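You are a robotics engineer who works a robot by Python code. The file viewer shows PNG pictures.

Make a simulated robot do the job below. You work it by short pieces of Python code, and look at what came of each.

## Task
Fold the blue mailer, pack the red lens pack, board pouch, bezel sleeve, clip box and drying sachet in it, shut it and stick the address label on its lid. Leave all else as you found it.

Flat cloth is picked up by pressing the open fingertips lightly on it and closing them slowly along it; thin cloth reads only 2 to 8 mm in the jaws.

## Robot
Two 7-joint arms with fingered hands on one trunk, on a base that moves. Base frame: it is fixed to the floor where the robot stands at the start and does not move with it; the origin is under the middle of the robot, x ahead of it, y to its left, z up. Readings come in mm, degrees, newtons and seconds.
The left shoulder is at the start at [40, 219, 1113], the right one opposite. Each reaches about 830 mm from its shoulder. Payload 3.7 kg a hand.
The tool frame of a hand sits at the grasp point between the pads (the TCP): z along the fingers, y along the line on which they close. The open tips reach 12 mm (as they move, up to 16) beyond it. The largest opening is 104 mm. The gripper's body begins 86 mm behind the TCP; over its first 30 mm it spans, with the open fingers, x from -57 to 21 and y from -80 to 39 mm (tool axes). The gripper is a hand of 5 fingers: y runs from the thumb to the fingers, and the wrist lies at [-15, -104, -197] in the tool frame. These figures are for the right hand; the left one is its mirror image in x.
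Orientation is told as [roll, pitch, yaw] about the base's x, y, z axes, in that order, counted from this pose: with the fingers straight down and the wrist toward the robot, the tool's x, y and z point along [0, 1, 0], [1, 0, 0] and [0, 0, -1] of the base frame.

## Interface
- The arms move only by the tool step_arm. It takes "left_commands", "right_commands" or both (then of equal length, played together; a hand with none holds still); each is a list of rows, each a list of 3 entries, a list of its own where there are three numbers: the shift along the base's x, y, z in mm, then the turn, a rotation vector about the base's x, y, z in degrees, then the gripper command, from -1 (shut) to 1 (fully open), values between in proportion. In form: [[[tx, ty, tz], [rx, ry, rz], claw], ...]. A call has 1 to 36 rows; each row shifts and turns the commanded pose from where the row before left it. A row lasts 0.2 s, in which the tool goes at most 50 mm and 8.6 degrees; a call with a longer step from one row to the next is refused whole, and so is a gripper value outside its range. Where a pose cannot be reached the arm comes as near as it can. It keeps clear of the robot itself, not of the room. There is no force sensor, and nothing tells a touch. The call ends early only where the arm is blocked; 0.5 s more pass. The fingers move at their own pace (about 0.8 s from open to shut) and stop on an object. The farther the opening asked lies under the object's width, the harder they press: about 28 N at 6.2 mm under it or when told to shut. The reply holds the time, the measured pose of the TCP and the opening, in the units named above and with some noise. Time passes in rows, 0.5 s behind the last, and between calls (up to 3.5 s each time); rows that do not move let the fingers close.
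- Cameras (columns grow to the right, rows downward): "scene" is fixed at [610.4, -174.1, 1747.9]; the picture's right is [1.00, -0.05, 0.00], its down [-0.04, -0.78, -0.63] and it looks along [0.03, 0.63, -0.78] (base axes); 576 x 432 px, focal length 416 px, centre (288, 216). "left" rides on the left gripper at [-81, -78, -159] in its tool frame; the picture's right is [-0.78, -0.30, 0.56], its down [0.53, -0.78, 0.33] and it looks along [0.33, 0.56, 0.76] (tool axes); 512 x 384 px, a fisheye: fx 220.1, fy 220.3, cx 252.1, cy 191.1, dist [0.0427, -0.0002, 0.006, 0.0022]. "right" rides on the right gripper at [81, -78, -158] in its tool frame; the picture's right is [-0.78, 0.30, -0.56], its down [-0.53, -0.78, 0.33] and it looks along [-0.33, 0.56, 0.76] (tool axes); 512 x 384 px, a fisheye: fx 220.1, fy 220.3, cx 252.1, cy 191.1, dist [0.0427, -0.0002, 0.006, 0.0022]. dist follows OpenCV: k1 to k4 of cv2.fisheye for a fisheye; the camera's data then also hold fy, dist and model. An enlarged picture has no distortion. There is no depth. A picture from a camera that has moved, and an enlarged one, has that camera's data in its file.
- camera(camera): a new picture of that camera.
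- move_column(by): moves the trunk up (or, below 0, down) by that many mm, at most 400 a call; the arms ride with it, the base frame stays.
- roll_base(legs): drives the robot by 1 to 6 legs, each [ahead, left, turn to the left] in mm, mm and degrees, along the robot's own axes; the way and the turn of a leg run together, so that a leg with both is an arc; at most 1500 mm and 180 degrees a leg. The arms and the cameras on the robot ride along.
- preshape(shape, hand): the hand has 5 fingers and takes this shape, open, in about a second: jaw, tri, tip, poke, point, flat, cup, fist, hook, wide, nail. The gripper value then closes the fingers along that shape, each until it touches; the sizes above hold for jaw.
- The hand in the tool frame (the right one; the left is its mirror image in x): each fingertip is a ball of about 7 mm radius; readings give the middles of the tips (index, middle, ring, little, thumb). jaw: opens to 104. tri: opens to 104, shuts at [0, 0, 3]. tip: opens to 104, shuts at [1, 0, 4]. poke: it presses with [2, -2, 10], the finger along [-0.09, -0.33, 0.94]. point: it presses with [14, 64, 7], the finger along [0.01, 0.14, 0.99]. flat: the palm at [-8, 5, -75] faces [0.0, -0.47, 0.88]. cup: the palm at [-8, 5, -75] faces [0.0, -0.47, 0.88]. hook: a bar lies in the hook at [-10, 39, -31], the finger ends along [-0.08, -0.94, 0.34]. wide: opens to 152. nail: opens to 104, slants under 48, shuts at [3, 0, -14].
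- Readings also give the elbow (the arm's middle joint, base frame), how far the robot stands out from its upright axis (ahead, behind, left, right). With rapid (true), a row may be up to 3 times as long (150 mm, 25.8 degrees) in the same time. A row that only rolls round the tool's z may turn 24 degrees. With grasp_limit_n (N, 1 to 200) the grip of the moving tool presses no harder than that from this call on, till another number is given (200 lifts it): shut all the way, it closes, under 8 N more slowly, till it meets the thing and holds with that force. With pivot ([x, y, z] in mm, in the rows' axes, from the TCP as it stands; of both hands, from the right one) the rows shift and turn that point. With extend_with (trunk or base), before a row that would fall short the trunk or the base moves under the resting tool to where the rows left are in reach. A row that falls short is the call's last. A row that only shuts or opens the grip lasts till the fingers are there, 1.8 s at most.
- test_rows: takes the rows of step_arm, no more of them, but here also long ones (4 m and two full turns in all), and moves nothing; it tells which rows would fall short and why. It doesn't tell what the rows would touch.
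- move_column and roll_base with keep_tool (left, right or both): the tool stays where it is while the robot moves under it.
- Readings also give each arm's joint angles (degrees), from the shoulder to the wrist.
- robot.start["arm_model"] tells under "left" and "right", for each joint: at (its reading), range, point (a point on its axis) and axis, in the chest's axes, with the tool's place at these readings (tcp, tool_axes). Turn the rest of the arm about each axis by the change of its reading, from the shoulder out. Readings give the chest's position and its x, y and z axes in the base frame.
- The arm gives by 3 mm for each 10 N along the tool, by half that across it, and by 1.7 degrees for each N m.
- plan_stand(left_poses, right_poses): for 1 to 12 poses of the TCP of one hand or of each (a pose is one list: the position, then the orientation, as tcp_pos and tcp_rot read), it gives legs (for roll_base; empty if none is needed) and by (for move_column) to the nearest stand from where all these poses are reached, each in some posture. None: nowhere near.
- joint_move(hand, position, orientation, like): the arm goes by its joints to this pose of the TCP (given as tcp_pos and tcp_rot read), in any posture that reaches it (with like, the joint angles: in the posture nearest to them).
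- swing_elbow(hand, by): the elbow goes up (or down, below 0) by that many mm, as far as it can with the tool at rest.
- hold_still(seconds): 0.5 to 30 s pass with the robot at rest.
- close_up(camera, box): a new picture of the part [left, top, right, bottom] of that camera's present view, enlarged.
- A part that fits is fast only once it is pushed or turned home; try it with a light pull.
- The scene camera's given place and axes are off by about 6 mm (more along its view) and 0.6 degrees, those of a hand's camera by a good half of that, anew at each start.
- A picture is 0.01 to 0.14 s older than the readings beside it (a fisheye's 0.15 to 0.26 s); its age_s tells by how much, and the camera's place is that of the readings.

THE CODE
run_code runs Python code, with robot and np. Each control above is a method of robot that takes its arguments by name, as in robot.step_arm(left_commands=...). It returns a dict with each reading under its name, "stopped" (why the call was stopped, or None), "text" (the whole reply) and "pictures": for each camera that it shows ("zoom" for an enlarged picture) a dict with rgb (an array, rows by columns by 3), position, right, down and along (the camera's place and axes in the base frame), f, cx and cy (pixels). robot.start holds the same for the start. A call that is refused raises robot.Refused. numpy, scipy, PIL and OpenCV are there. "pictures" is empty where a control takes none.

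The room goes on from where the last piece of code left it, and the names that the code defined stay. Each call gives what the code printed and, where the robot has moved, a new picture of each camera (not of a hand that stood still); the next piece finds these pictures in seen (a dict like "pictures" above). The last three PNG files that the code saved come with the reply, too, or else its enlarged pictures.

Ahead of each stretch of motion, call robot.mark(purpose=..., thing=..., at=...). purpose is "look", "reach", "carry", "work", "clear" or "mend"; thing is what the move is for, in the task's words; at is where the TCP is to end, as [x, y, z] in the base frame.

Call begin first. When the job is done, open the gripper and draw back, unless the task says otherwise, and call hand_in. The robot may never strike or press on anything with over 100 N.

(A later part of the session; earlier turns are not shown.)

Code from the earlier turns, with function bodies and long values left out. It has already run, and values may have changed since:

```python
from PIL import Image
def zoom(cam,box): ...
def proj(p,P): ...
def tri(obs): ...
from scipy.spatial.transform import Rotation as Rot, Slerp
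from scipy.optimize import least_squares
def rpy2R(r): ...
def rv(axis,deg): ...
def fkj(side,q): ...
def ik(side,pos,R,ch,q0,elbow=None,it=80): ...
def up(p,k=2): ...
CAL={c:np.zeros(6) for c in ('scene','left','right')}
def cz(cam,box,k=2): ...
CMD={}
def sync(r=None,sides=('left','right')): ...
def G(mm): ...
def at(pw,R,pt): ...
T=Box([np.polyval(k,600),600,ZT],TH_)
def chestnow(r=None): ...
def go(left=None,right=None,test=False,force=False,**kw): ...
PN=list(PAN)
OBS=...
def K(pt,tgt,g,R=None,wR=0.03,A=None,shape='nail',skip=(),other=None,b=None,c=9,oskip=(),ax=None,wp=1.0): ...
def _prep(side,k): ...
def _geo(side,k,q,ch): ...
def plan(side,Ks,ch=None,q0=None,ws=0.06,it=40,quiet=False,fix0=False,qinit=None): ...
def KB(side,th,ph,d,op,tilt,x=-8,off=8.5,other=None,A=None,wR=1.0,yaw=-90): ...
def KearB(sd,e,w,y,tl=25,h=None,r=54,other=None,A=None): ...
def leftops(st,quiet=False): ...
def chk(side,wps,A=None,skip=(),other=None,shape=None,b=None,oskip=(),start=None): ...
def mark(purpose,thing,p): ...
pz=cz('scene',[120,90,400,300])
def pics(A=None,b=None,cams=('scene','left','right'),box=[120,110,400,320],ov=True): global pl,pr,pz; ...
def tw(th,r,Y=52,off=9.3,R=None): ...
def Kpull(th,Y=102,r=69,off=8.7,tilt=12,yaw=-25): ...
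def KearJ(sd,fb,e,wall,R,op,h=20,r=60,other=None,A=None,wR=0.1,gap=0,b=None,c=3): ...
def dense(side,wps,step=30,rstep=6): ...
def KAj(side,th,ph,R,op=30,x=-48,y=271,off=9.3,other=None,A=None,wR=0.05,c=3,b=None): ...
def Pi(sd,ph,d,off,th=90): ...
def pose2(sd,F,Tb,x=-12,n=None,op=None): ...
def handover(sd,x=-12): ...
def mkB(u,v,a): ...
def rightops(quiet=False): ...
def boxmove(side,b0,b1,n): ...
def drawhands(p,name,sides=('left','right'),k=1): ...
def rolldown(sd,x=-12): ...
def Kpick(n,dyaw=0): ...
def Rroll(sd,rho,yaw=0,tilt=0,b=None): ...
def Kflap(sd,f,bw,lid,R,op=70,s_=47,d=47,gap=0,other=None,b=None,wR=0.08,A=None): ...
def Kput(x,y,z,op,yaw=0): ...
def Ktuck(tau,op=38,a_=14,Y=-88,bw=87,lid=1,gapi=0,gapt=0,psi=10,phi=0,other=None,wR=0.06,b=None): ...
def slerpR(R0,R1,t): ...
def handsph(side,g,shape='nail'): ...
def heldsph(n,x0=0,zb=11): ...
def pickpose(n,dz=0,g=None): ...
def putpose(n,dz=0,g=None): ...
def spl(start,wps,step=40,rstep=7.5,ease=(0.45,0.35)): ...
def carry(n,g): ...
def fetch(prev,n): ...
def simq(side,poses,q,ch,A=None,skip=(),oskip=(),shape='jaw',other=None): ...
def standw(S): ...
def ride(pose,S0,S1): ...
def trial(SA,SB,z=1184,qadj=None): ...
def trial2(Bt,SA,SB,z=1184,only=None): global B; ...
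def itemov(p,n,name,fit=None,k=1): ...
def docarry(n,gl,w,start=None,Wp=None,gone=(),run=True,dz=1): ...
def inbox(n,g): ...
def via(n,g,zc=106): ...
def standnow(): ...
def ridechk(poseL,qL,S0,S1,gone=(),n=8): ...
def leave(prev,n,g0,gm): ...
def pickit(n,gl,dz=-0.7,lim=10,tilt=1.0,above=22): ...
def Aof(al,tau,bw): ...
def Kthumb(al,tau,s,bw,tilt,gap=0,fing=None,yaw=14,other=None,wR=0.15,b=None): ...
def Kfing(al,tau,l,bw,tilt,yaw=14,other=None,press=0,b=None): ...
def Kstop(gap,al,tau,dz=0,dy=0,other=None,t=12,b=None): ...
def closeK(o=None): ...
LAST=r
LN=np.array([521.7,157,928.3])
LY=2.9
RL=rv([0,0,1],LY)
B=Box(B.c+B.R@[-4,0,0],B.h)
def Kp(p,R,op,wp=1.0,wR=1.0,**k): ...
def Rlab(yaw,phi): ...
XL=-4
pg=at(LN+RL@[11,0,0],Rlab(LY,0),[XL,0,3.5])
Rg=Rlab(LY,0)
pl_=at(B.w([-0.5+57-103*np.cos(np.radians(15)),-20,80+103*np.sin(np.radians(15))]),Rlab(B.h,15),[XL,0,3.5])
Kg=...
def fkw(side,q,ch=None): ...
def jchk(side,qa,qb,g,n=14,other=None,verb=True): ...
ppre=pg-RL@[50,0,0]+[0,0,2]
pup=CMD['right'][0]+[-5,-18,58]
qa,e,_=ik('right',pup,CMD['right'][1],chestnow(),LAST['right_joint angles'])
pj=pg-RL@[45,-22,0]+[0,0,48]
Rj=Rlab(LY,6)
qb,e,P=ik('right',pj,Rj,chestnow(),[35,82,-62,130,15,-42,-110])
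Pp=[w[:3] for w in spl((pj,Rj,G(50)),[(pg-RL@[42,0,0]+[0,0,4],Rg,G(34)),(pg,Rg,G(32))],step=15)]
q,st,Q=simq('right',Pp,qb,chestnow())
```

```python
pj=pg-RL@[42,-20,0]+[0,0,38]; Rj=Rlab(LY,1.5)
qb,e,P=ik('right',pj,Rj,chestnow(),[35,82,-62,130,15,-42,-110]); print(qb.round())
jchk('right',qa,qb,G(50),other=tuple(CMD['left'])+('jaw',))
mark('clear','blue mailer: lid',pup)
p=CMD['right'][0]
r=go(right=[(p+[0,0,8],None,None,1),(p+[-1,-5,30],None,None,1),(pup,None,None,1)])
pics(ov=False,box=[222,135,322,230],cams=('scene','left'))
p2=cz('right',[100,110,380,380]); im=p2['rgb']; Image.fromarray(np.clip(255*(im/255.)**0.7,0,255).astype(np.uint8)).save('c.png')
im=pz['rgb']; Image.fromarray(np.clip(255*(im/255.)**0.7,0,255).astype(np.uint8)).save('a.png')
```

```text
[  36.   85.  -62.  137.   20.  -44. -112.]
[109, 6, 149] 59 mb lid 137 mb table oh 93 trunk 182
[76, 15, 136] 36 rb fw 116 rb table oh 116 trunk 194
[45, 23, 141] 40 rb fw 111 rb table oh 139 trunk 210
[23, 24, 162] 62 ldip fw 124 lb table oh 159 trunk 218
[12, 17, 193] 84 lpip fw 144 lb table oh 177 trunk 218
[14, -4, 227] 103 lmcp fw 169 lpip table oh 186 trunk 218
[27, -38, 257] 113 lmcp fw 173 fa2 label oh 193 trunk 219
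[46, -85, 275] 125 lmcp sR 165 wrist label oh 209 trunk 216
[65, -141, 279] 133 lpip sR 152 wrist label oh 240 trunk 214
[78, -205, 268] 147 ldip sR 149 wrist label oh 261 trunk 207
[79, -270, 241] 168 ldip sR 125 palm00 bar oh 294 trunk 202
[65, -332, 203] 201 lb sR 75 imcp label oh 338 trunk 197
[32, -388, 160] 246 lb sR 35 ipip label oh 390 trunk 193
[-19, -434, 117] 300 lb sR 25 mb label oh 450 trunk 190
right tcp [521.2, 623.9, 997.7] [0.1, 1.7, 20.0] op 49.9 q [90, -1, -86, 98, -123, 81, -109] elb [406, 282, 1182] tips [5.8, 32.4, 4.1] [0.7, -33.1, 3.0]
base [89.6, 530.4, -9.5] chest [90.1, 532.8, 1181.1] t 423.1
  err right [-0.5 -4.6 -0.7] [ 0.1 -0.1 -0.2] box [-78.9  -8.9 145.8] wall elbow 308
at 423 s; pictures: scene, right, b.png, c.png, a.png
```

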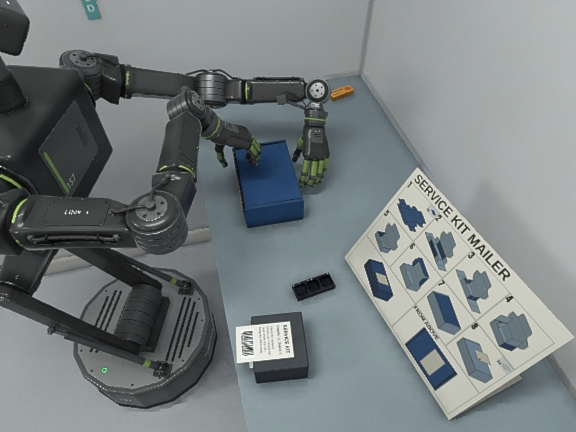

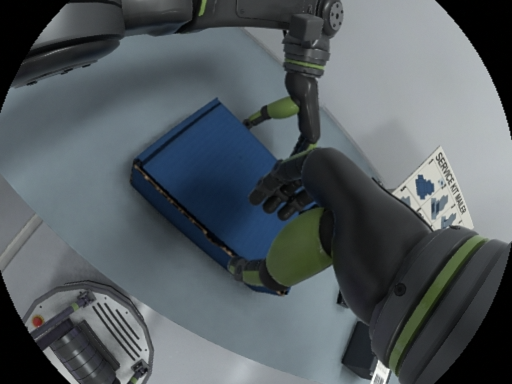

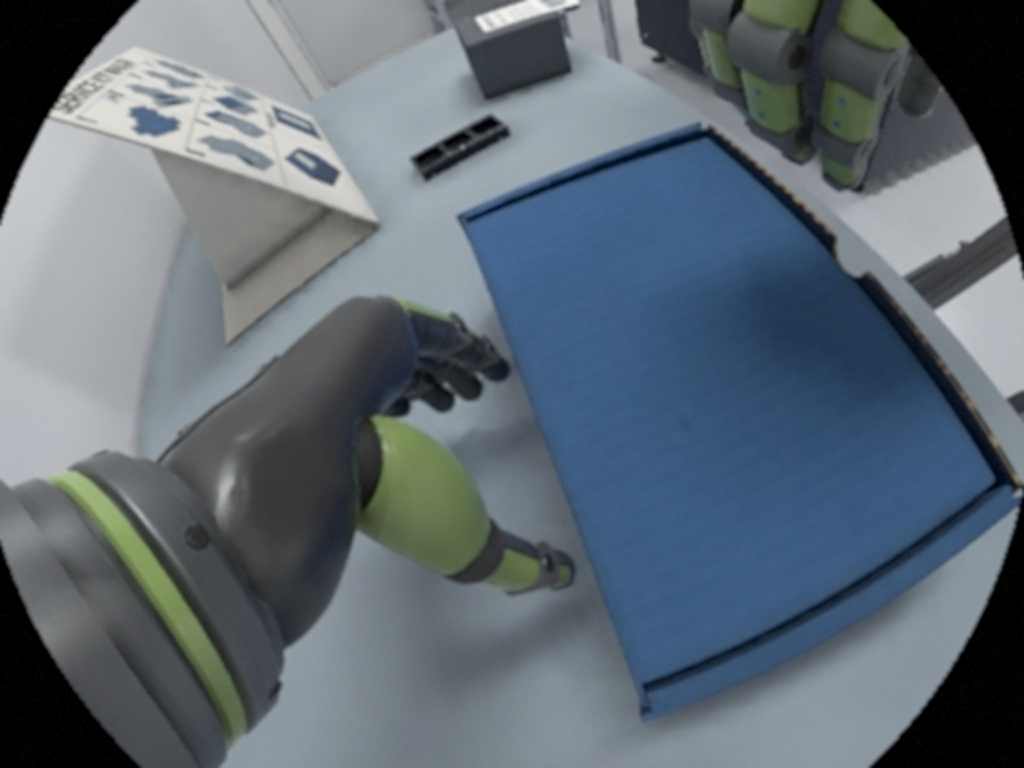

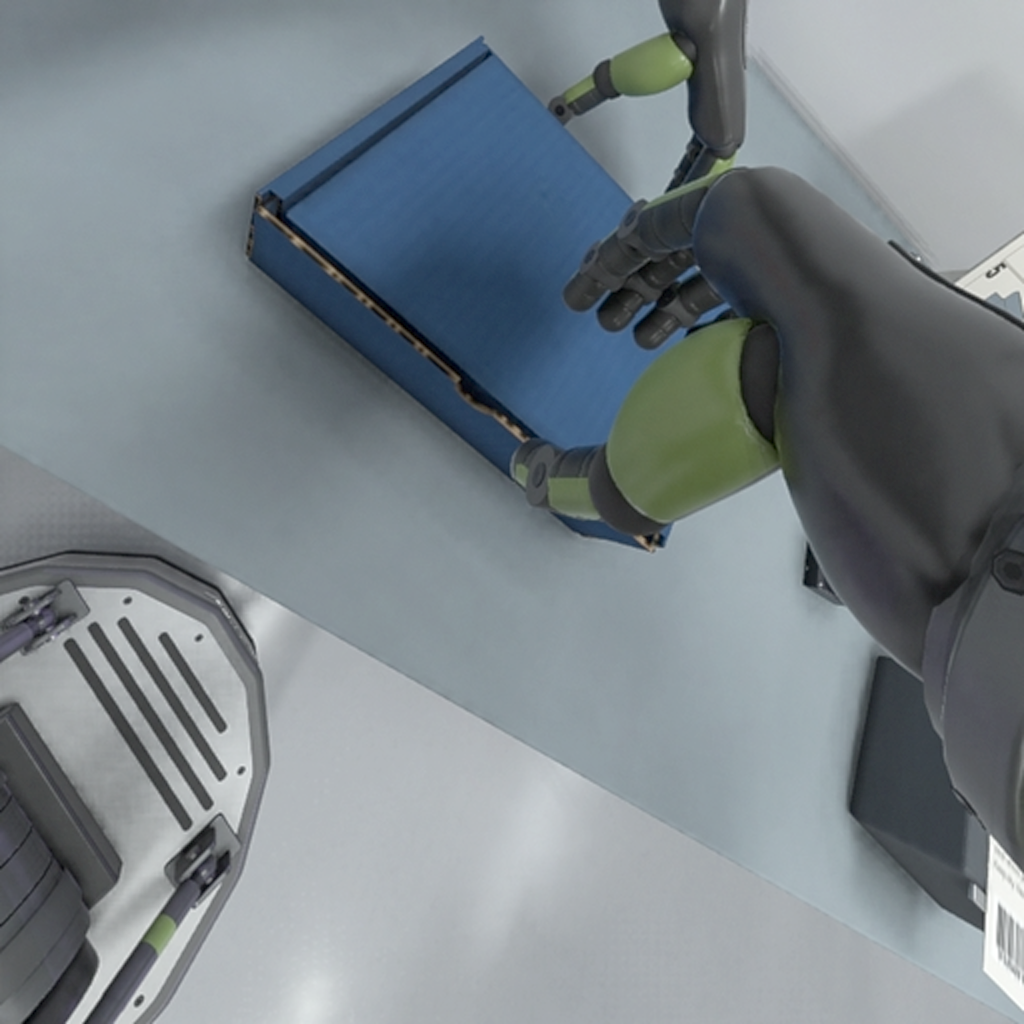

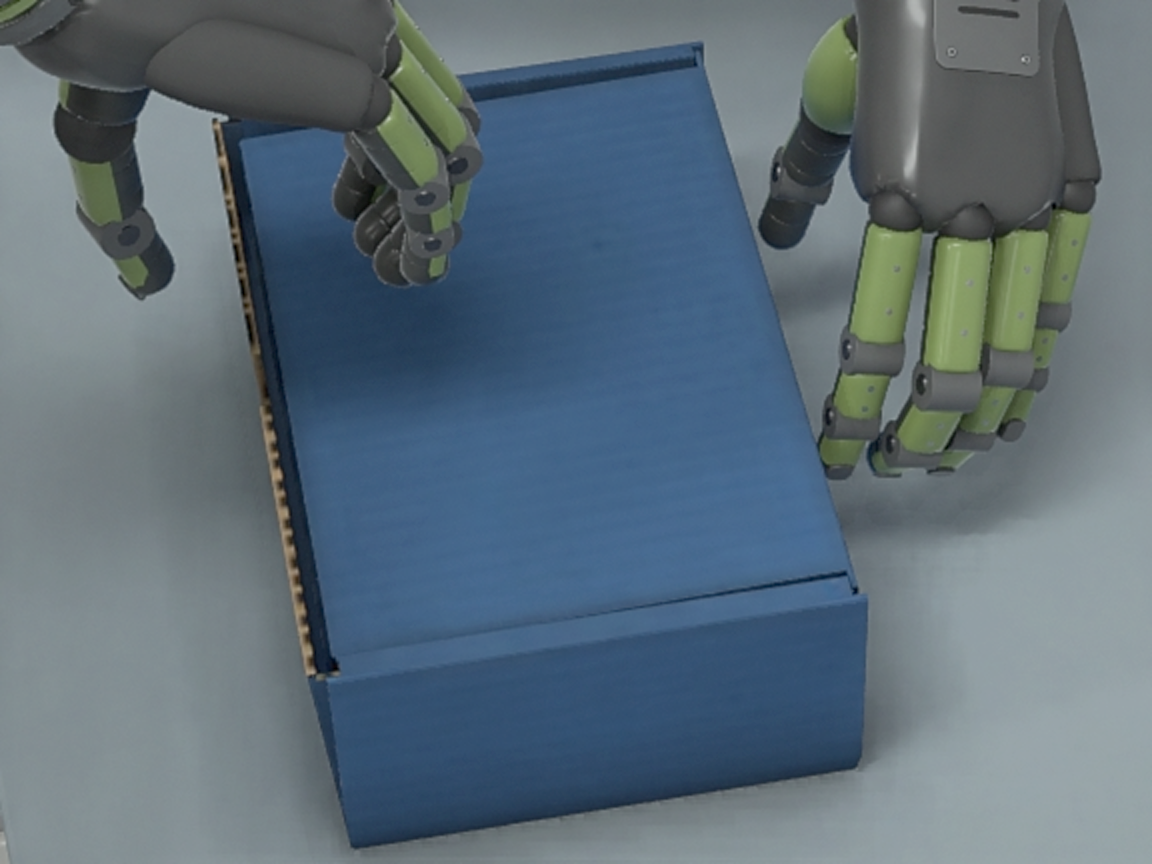

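```python
from PIL import Image
r=robot.camera(camera='scene')
im=r['pictures']['scene']['rgb']
Image.fromarray(im).resize((1152,864),Image.LANCZOS).save('sc.png')
print(r['text'])
```

```text
taken
at 423 s; pictures: sc.png
```

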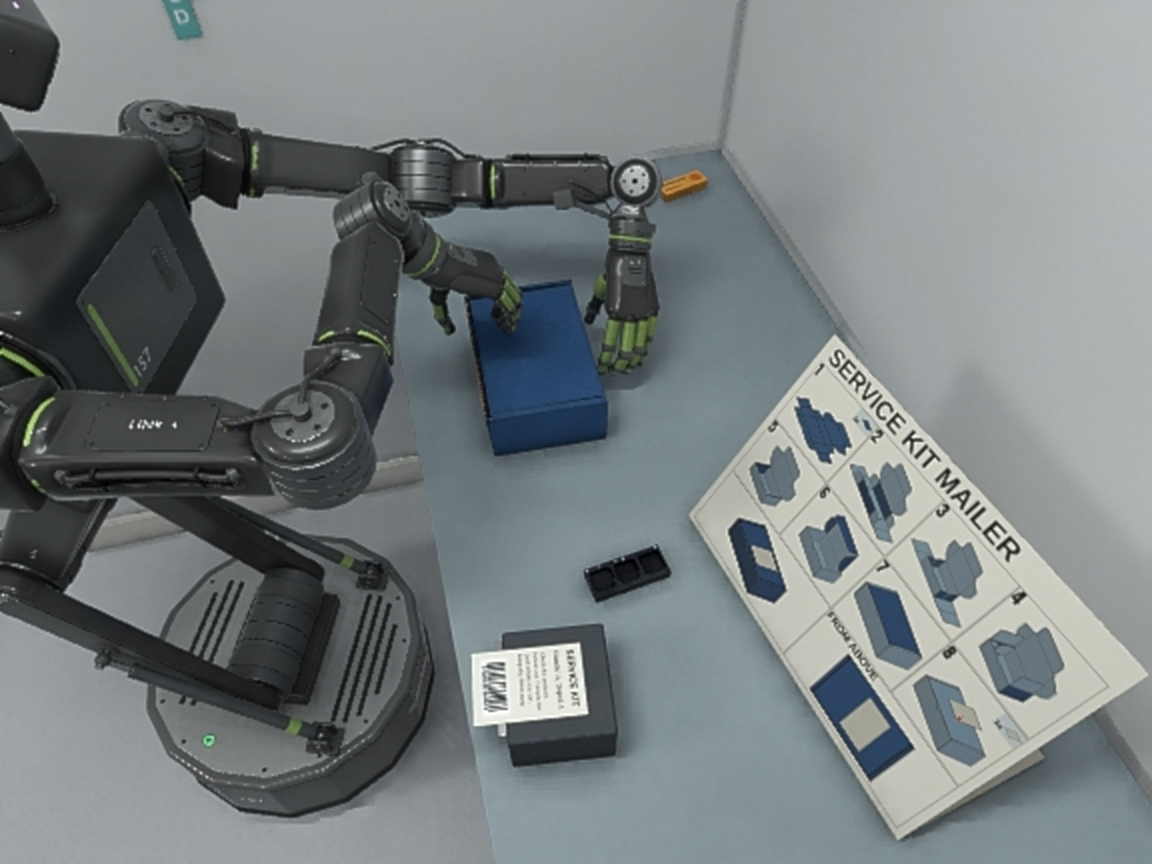

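```python
print(OBS)
pzl=cz('scene',[215,295,325,390],1)
Image.fromarray(pzl['rgb']).save('lab.png')
pzc=cz('scene',[340,160,576,425],1)
Image.fromarray(pzc['rgb']).save('card.png')
print(pzl['rgb'].shape,pzc['rgb'].shape)
```

```text
{'stand': (array([608. , 157. , 887.4]), array([[ 1. , -0.1,  0. ],
       [ 0.1,  1. ,  0. ],
       [ 0. ,  0. ,  1. ]]), array([55. , 52. , 38.5])), 'label': (array([578.6, 159.9, 928.3]), array([[ 1. , -0.1,  0. ],
       [ 0.1,  1. ,  0. ],
       [ 0. ,  0. ,  1. ]]), array([57. , 38. ,  0.3])), 'tray': (array([697.6, 330.3, 858.4]), array([[ 1. , -0.2,  0. ],
       [ 0.2,  1. ,  0. ],
       [ 0. ,  0. ,  1. ]]), array([53. , 24. ,  9.5])), 'orange': (array([ 871.6, 1104.8,  858.9]), array([[ 0.9, -0.5,  0. ],
       [ 0.5,  0.9,  0. ],
       [ 0. ,  0. ,  1. ]]), array([46., 17., 10.])), 'bar': (array([549.7, 158.4, 923.3]), array([[ 1. , -0.1,  0. ],
       [ 0.1,  1. ,  0. ],
       [ 0. ,  0. ,  1. ]]), array([ 4, 50,  4]))}
(432, 576, 3) (432, 576, 3)
at 423 s; pictures: lab.png, card.png
```

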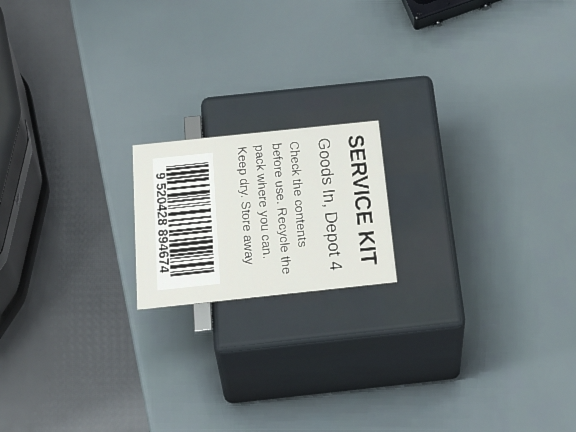

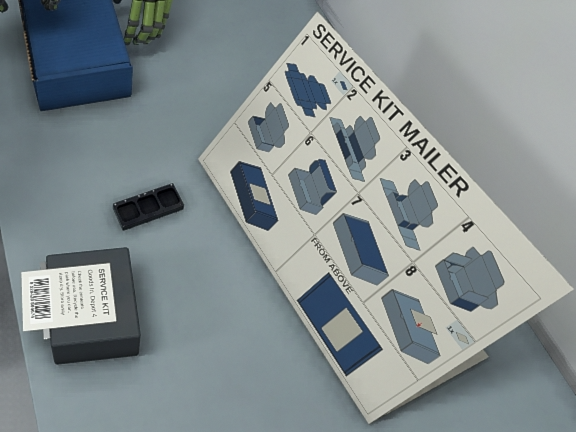

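```python
qa=np.array(LAST['right_joint angles']); print(qa)
jchk('right',qa,qb,G(50),n=16,other=CMD['left'])
print(fkw('right',qb)[0],pj)
print(Rot.from_matrix(Rj@rpy2R([0,0,0]).T).as_euler('xyz',degrees=True))
print(np.abs(rpy2R(Rot.from_matrix(Rj@rpy2R([0,0,0]).T).as_euler('xyz',degrees=True))-Rj).max())
print(LAST['text'])
```

```text
[  89.6   -1.2  -86.3   97.5 -123.1   81.1 -109.4]
[107, 0, 150] 59 mb lid 138 mb table oh 98 trunk 182
[77, 9, 137] 39 mb fw 119 mb table oh 118 trunk 192
[49, 17, 139] 37 rb fw 112 rb table oh 138 trunk 205
[27, 21, 154] 55 lb fw 119 rb table oh 156 trunk 218
[13, 19, 178] 76 ldip fw 134 lb table oh 172 trunk 218
[9, 9, 207] 94 lpip fw 155 lb table oh 183 trunk 219
[15, -12, 236] 107 lmcp fw 174 lpip table oh 191 trunk 220
[27, -43, 260] 116 lmcp fw 173 fa1 label oh 196 trunk 219
[44, -84, 275] 125 lmcp fw 166 wrist label oh 210 trunk 216
[61, -132, 279] 132 lpip sR 153 wrist label oh 236 trunk 214
[74, -185, 272] 142 lpip sR 148 wrist label oh 256 trunk 209
[79, -242, 253] 157 ldip sR 145 palm00 bar oh 278 trunk 204
[74, -297, 224] 180 lb sR 101 imcp bar oh 311 trunk 200
[56, -349, 188] 212 lb sR 61 imcp label oh 353 trunk 196
[25, -396, 150] 253 lb sR 29 ipip label oh 399 trunk 193
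[-21, -435, 113] 301 lb sR 25 mb label oh 451 trunk 190
[485.5 170.6 962.1] [486.4 171.2 966.3]
[   0.    88.5 -177.1]
3.0184188481996443e-16
clock: 423.1
left_tcp_pos: [688.9, 669.3, 904.0]
left_tcp_rot: [-17.6, 1.6, -80.7]
left_opening: 85.7
left_shape: jaw
left_fingertips: [[-6.2, 49.3, 4.3], [11.6, 48.8, 4.7], [27.0, 49.9, 0.9], [42.5, 49.3, -14.9], [-1.1, -49.9, 2.5]]
left_joint angles: [65.8, 25.4, -38.5, 39.4, 84.1, -95.8, -59.6]
left_elbow: [451.9, 819.1, 1076.9]
right_tcp_pos: [521.2, 623.9, 997.7]
right_tcp_rot: [0.1, 1.7, 20.0]
right_opening: 49.9
right_shape: jaw
right_fingertips: [[5.8, 32.4, 4.1], [-11.2, 32.2, 3.5], [-26.6, 32.0, -0.1], [-43.2, 35.0, -11.9], [0.7, -33.1, 3.0]]
right_joint angles: [89.6, -1.2, -86.3, 97.5, -123.1, 81.1, -109.4]
right_elbow: [405.9, 281.7, 1181.8]
right joints allow a turn about the tool's z of: [70.0, -40.0]
trunk travel left (down, up): [-423.0, 48.0]
robot x, y, heading: [89.6, 530.4, -9.5]
stands out: [659.0, 330.0, 419.0, 273.0]
chest position: [90.1, 532.8, 1181.1]
chest axes: [[0.9863, -0.1648, -0.0029], [0.1648, 0.9863, -0.0012], [0.003, 0.0007, 1.0]]
at 423 s; pictures: none, as the robot has not moved
```

```python
mark('reach','address label',pg)
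try:
    r=robot.joint_move(hand='right',position=[float(x) for x in pj],orientation=[float(x) for x in Rot.from_matrix(Rj@rpy2R([0,0,0]).T).as_euler('xyz',degrees=True)],like=[float(x) for x in qb])
    print(r['text']); LAST=r; sync(r,('right',))
    pics(box=[130,250,350,415],ov=False)
except robot.Refused as e: print('refused',e)
```

```text
clock: 427.5
left_tcp_pos: [688.4, 667.1, 903.8]
left_tcp_rot: [-17.6, 1.8, -80.8]
left_opening: 85.7
left_shape: jaw
left_fingertips: [[-6.2, 49.3, 4.3], [11.6, 48.8, 4.7], [27.0, 49.9, 0.9], [42.5, 49.3, -14.9], [-1.1, -49.9, 2.5]]
left_joint angles: [66.2, 25.3, -38.6, 39.1, 84.2, -95.9, -59.6]
left_elbow: [451.6, 816.5, 1074.9]
right_tcp_pos: [487.7, 171.9, 966.1]
right_tcp_rot: [-5.6, 88.7, 177.3]
right_opening: 50.3
right_shape: jaw
right_fingertips: [[5.8, 32.4, 4.1], [-11.2, 32.2, 3.5], [-26.6, 32.0, -0.1], [-43.2, 35.0, -11.9], [0.7, -33.1, 3.0]]
right_joint angles: [42.8, 85.1, -66.9, 137.3, 21.6, -44.3, -112.9]
right_elbow: [75.2, -10.0, 1152.2]
trunk travel left (down, up): [-419.0, 52.0]
robot x, y, heading: [89.6, 530.4, -9.5]
stands out: [659.0, 332.0, 417.0, 602.0]
chest position: [88.8, 529.9, 1179.0]
chest axes: [[0.9863, -0.1648, -0.0021], [0.1648, 0.9863, 0.0006], [0.002, -0.0009, 1.0]]
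at 428 s; pictures: scene, right, a.png, b.png, c.png
```

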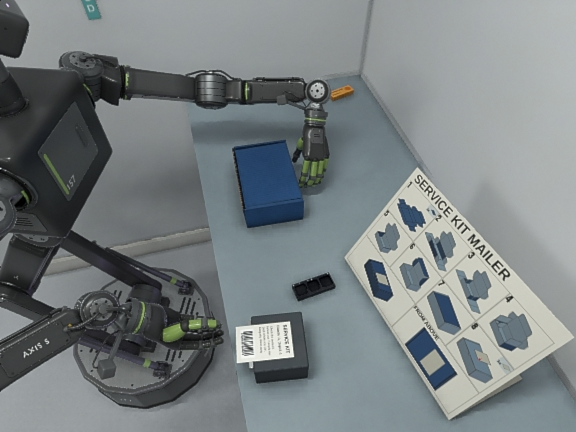

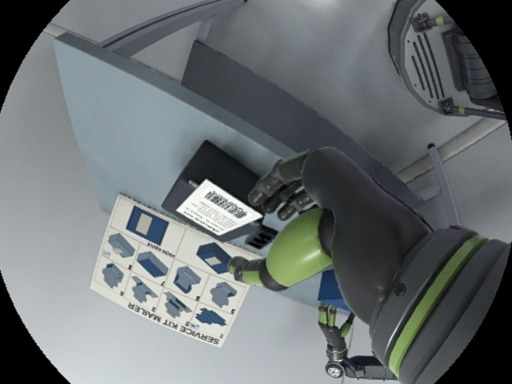

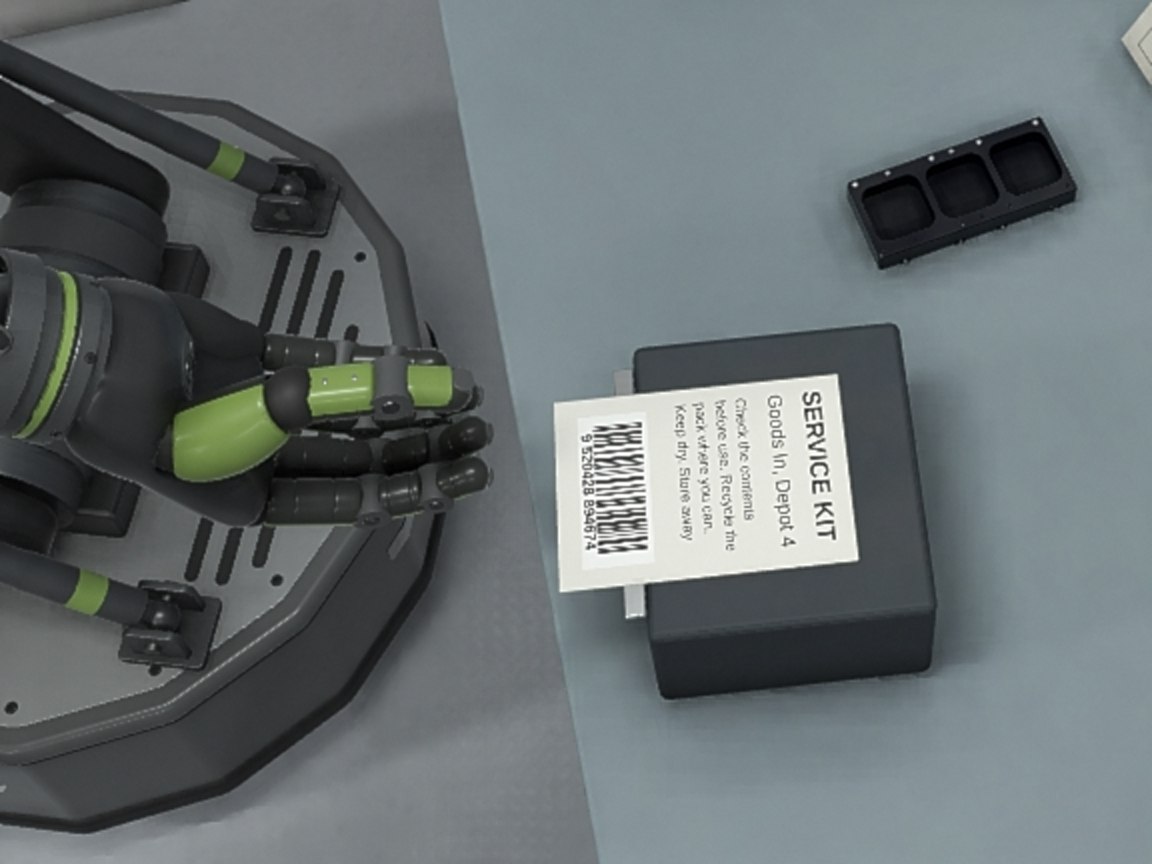

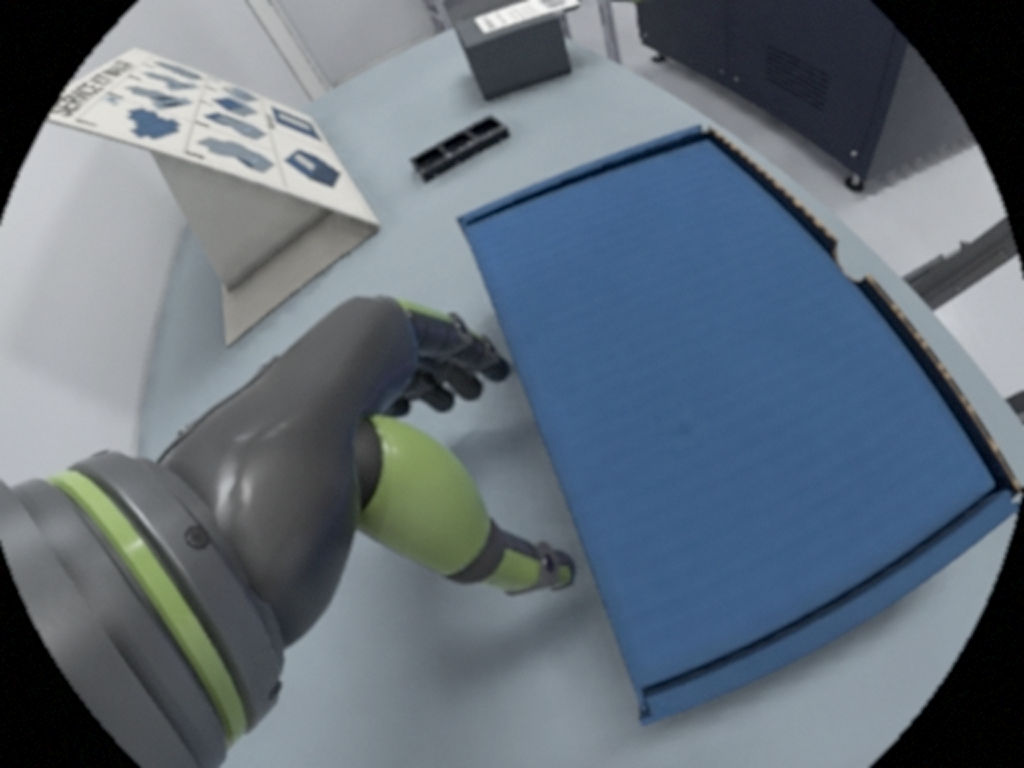

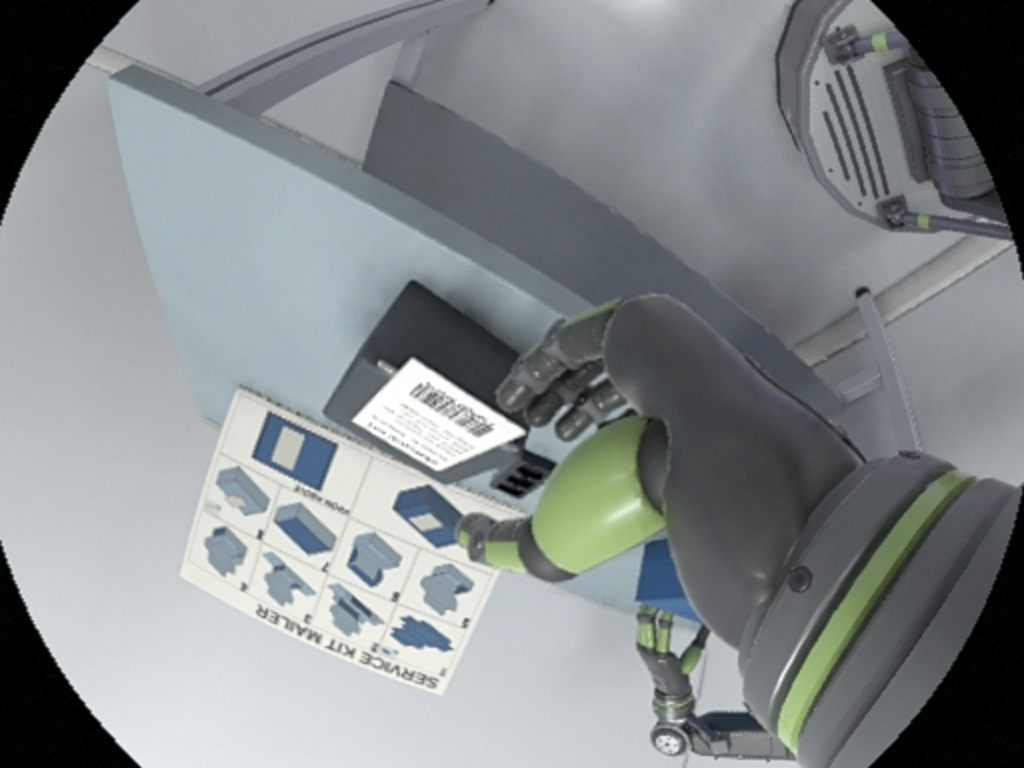

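```python
print(CAL)
pzr=cz('right',[160,160,290,257],2); Image.fromarray(pzr['rgb']).save('c.png')
pzs=cz('scene',[215,295,325,378],2); Image.fromarray(pzs['rgb']).save('a.png')
import cv2
from scipy import ndimage as ndi
def quad(p,seed,thr=170):
    g=p['rgb'].astype(float).min(2); m=g>thr; lab,n=ndi.label(m); mm=ndi.binary_fill_holes(lab==lab[seed[1],seed[0]])
    c=max(cv2.findContours(mm.astype(np.uint8),cv2.RETR_EXTERNAL,cv2.CHAIN_APPROX_NONE)[0],key=len)
    a=cv2.approxPolyDP(cv2.convexHull(c),14,True)[:,0]; return a
print(pzr['rgb'].shape,pzs['rgb'].shape)
```

```text
{'scene': array([ 2.7, -3. , -0.2, -0.4, -0. ,  0.3]), 'left': array([ 0.5, -1. ,  0.7, -0.3, -0.4, -0.3]), 'right': array([-0.5,  3. ,  1.9, -0.2, -0.4, -0.2])}
(1024, 1024, 3) (864, 1152, 3)
at 428 s; pictures: c.png, a.png
```

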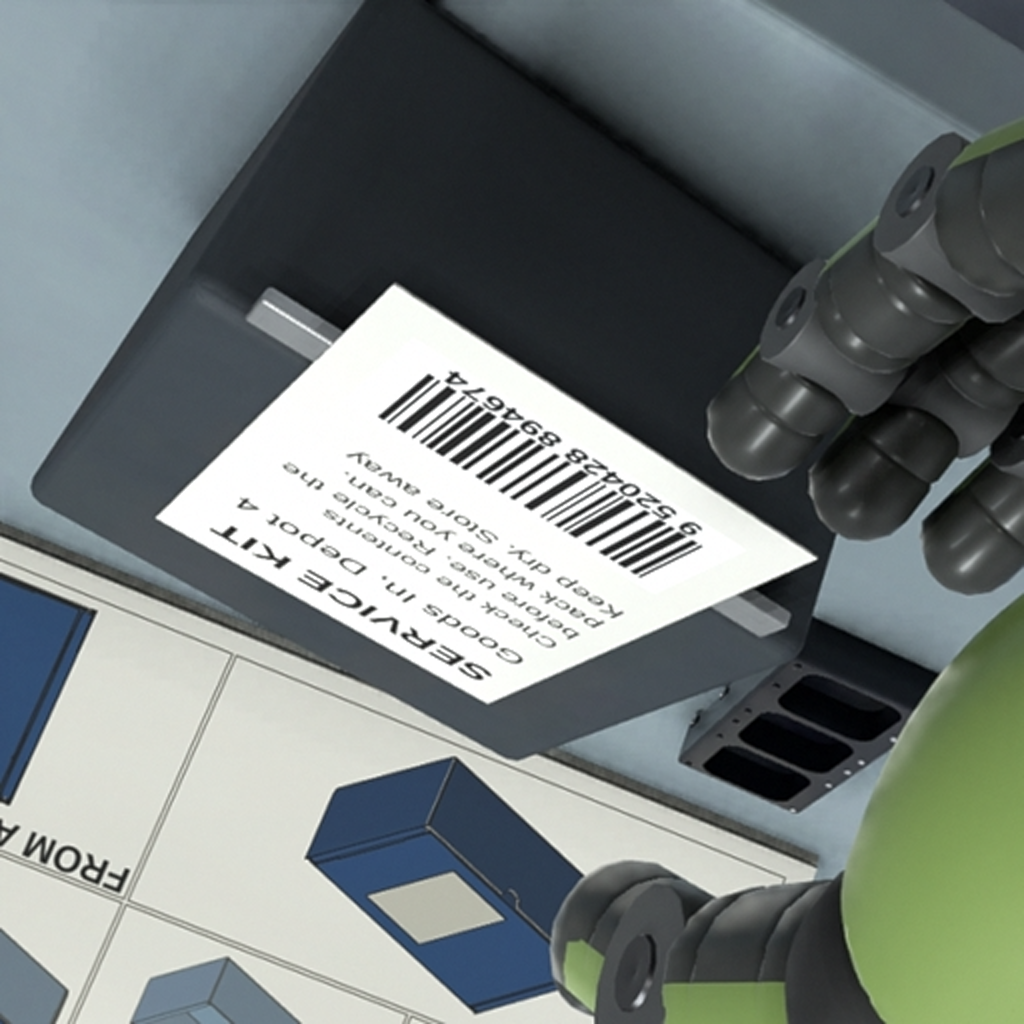

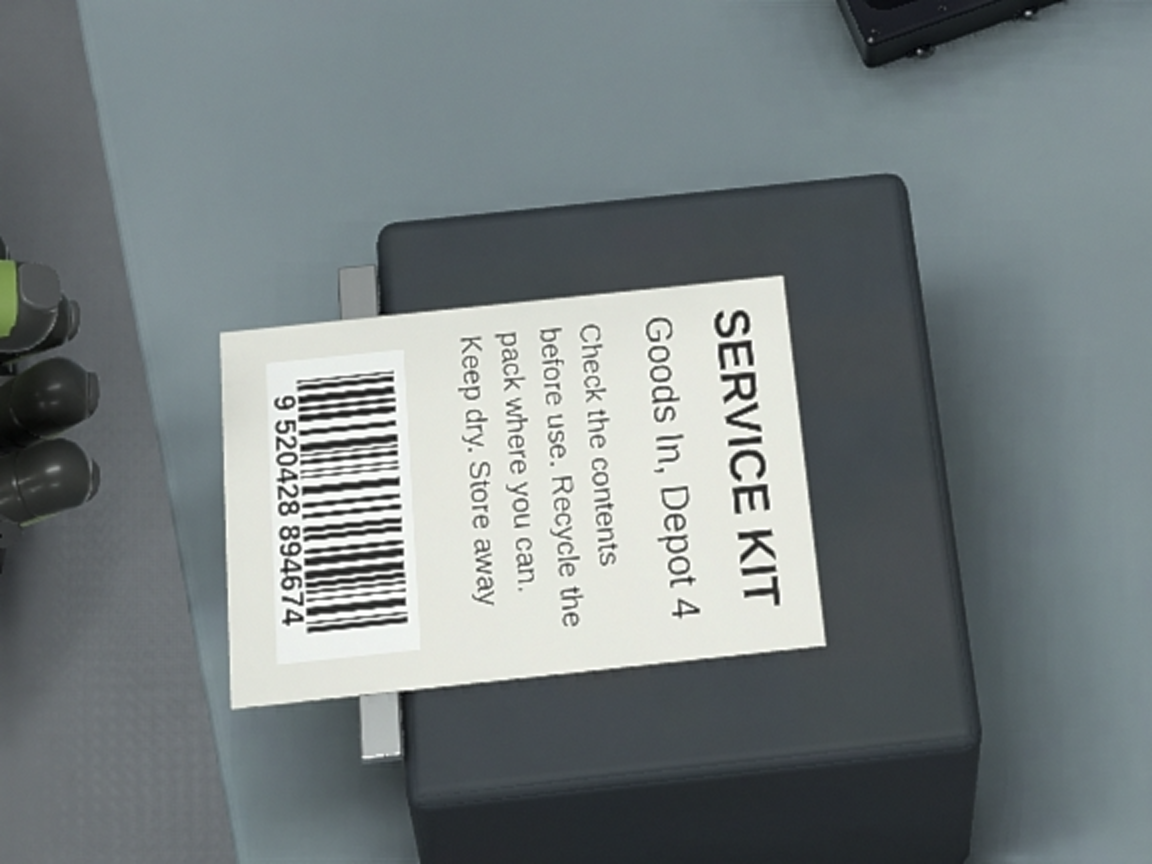

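```python
cs=[((231,709),(396,284)),((220,333),(818,558)),((783,276),(489,703)),((826,645),(156,518))]
X=[]
for a_,b_ in cs:
    x,res=tri([(pzs,*a_),(pzr,*b_)]); X.append(x); print(x,res)
X=np.array(X); print('near mid',X[:2].mean(0),'LN',LN,'w',np.linalg.norm(X[0]-X[1]),np.linalg.norm(X[2]-X[3]),'l',np.linalg.norm(X[1]-X[2]),np.linalg.norm(X[0]-X[3]))
d=X[2:].mean(0)-X[:2].mean(0); print('yaw',np.degrees(np.arctan2(d[1],d[0])),'pitch',np.degrees(np.arctan2(d[2],np.hypot(d[0],d[1]))))
p0=np.array(LAST['right_tcp_pos']); R0=rpy2R(LAST['right_tcp_rot'])
for t in LAST['right_fingertips']:
    w=p0+R0@np.array(t); print(w,proj(pzr,w),proj(pzs,w))
print(R0.round(3))
```

```text
[524.6 122.7 928.3] [array([  0. , -19.7]), array([-16.6, -20.5])]
[519.7 197.4 929.4] [array([ -4.8, -15.9]), array([-15.1, -15.7])]
[633.3 204.  928.5] [array([ -4.3, -16.8]), array([-11.2, -12.4])]
[638.  128.7 928.4] [array([ -1.1, -19.1]), array([-12.2, -14.1])]
near mid [522.1 160.  928.8] LN [521.7 157.  928.3] w 74.89380873103394 75.48758982687004 l 113.74873147436674 113.57303379745474
yaw 3.1880647431152402 pitch -0.20741924525951527
[491.4 166.3 933.6] [756.  393.2] [ 63.1 465.6]
[489.9 183.3 933.9] [857.6 461.2] [ 59.7 382.7]
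[485.5 198.5 934.2] [960.5 514.3] [ 41.2 310.6]
[472.8 214.5 931.5] [1116.2  535.7] [-15.9 244.9]
[491.5 171.3 999.1] [619.1 895. ] [ 18.9 299.9]
[[ 0.1 -0.   1. ]
 [-1.   0.   0.1]
 [-0.  -1.  -0. ]]
at 428 s; pictures: none, as the robot has not moved
```

```python
raw=zoom('right',[160,160,290,257]); raw2=up(raw,2)
def pnp(p,px,free_tilt=False):
    L,Wd=113.6,75.4
    loc=np.array([[0,-Wd/2,0],[0,Wd/2,0],[L,Wd/2,0],[L,-Wd/2,0]])
    def f(x):
        R=rv([0,0,1],x[3])
        if free_tilt: R=R@rv([0,1,0],x[4])@rv([1,0,0],x[5])
        return (proj(p,loc@R.T+x[:3])-px).ravel()
    s=least_squares(f,[*LN,LY]+([0,0] if free_tilt else [])); return s.x.round(1),s.fun.round(1)
pxr=np.array([c[1] for c in cs],float); pxs=np.array([c[0] for c in cs],float)
print('cal',pnp(pzr,pxr)); print('raw',pnp(raw2,pxr)); print('cal t',pnp(pzr,pxr,True)); print('scene',pnp(pzs,pxs))
im=raw2['rgb'].copy()
for pp,col in ((pzr,(255,0,0)),(raw2,(0,255,255))):
    for t in LAST['right_fingertips']:
        w=p0+R0@np.array(t); u=proj(pp,w); dd=(w-pp['position'])@pp['along']
        cv2.circle(im,(int(u[0]),int(u[1])),int(7*pp['f']/dd),col,1,cv2.LINE_AA)
Image.fromarray(im).save('c.png')
```

```text
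cal (array([522.5, 163.6, 929.6,   3.1]), array([-0. , -0.2,  0.3, -0.5, -1.3,  0.6,  0.8,  0.3]))
raw (array([519.4, 162.9, 926.1,   3.2]), array([ 1.7, -0.4, -0.1, -3. , -2.4,  1.7,  0. ,  2.7]))
cal t (array([522.3, 163.5, 929.7,   3.1,   0.1,  -0.1]), array([-0.4,  0.2,  0.6, -0.2, -1. ,  0.1,  0.7, -0.1]))
scene (array([522.6, 156.7, 928.2,   3. ]), array([-0.2, -0.6, -0.3,  0.6,  0.3,  0.3,  0.2, -0.3]))
at 428 s; pictures: c.png
```

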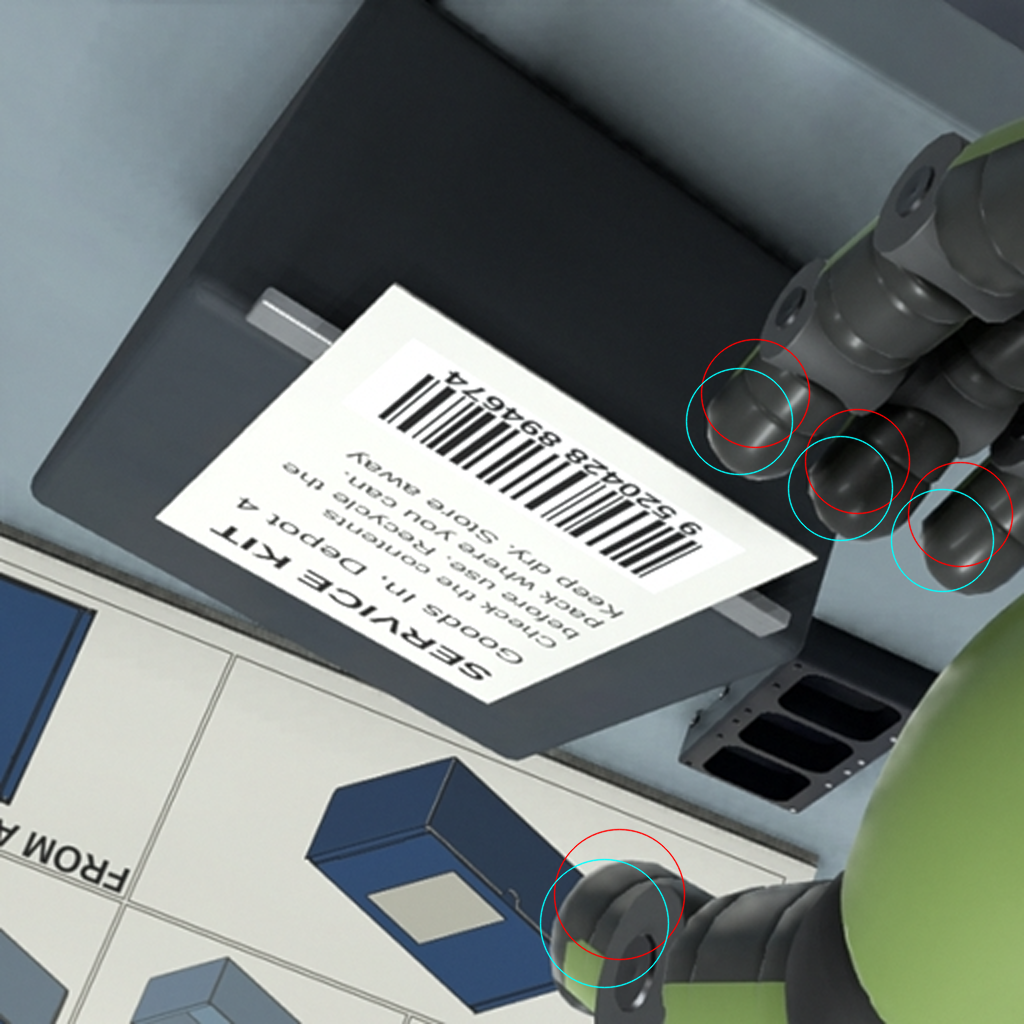

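```python
LN=np.array([521.8,160,928.]); LY=3.1; RL=rv([0,0,1],LY); Rg=Rlab(LY,0)
pg_old=pg.copy()
pg=LN+RL@[8,0,0]-Rg@np.array([XL,0,0]); print(pg,pg_old)
wp=[(pg-RL@[36,-3,0]+[0,0,6],Rg,G(36)),(pg-RL@[20,0,0],Rg,G(30)),(pg,Rg,G(26))]
rows=spl(CMD['right'],wp,step=16,rstep=5,ease=(0.6,0.35))
for w in rows: print(w[0].round(1),round((w[2]+1)*52))
q,st,Q=simq('right',rows,np.array(LAST['right_joint angles']),chestnow()); print(st,q.round())
go(right=rows,test=True)
```

```text
[530.  156.4 928. ] [529.4 153.4 928.3]
[488.  167.9 957.4] 47
[489.8 161.9 944.5] 42
[496.8 156.6 931.7] 34
[512.1 155.4 928. ] 29
[524.4 155.8 928. ] 27
[530.  156.4 928. ] 26
{'err': 0, 'pan': (303, 'lb', 'sR'), 'env': (9, 'mb', 'bar'), 'trunk': 192, 'wall': 908, 'q4': (125, 136), 'lim': 8, 'oh': 1000.0} [  42.   77.  -69.  125.   17.  -40. -114.]
check right {'err': 0.0, 'wall': 907.7, 'table': 188.1, 'disp': 144.6, 'card': 483.7, 'q': [42.0, 77.0, -69.0, 125.0, 17.0, -40.0, -114.0], 'elbowT': [-429.0, -529.0, 267.0]}
6 every row is in reach
right fingertips at the last pose, as now bent (base frame): [[533.0, 150.0, 896.0], [532.0, 167.0, 896.0], [527.0, 183.0, 896.0], [514.0, 198.0, 893.0], [532.0, 156.0, 961.0]]
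at 428 s; pictures: scene
```

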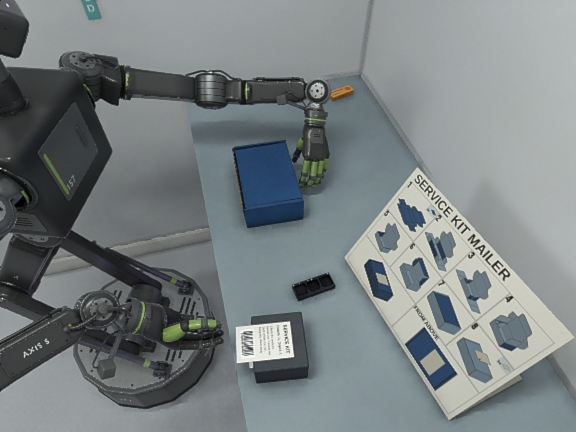

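```python
r=go(right=rows)
pzr=cz('right',[190,160,320,290],2); Image.fromarray(pzr['rgb']).save('c.png')
pzs=cz('scene',[205,290,315,373],2); Image.fromarray(pzs['rgb']).save('a.png')
pzl=cz('left',[220,0,320,75],2); Image.fromarray(pzl['rgb']).save('b.png')
```

```text
right tcp [530.2, 155.4, 928.4] [-29.1, 89.8, 153.7] op 26.3 q [42, 77, -68, 125, 18, -39, -114] elb [100, -2, 1121] tips [5.5, 19.0, 4.2] [-0.2, -21.9, 2.6]
base [89.6, 530.4, -9.5] chest [88.9, 529.9, 1179.0] t 429.3
  err right [ 0.2 -1.   0.4] [ 0.1  0.2 -0.3] box [-121.1 -475.6   76.5] wall elbow 311
at 429 s; pictures: scene, right, c.png, a.png, b.png
```

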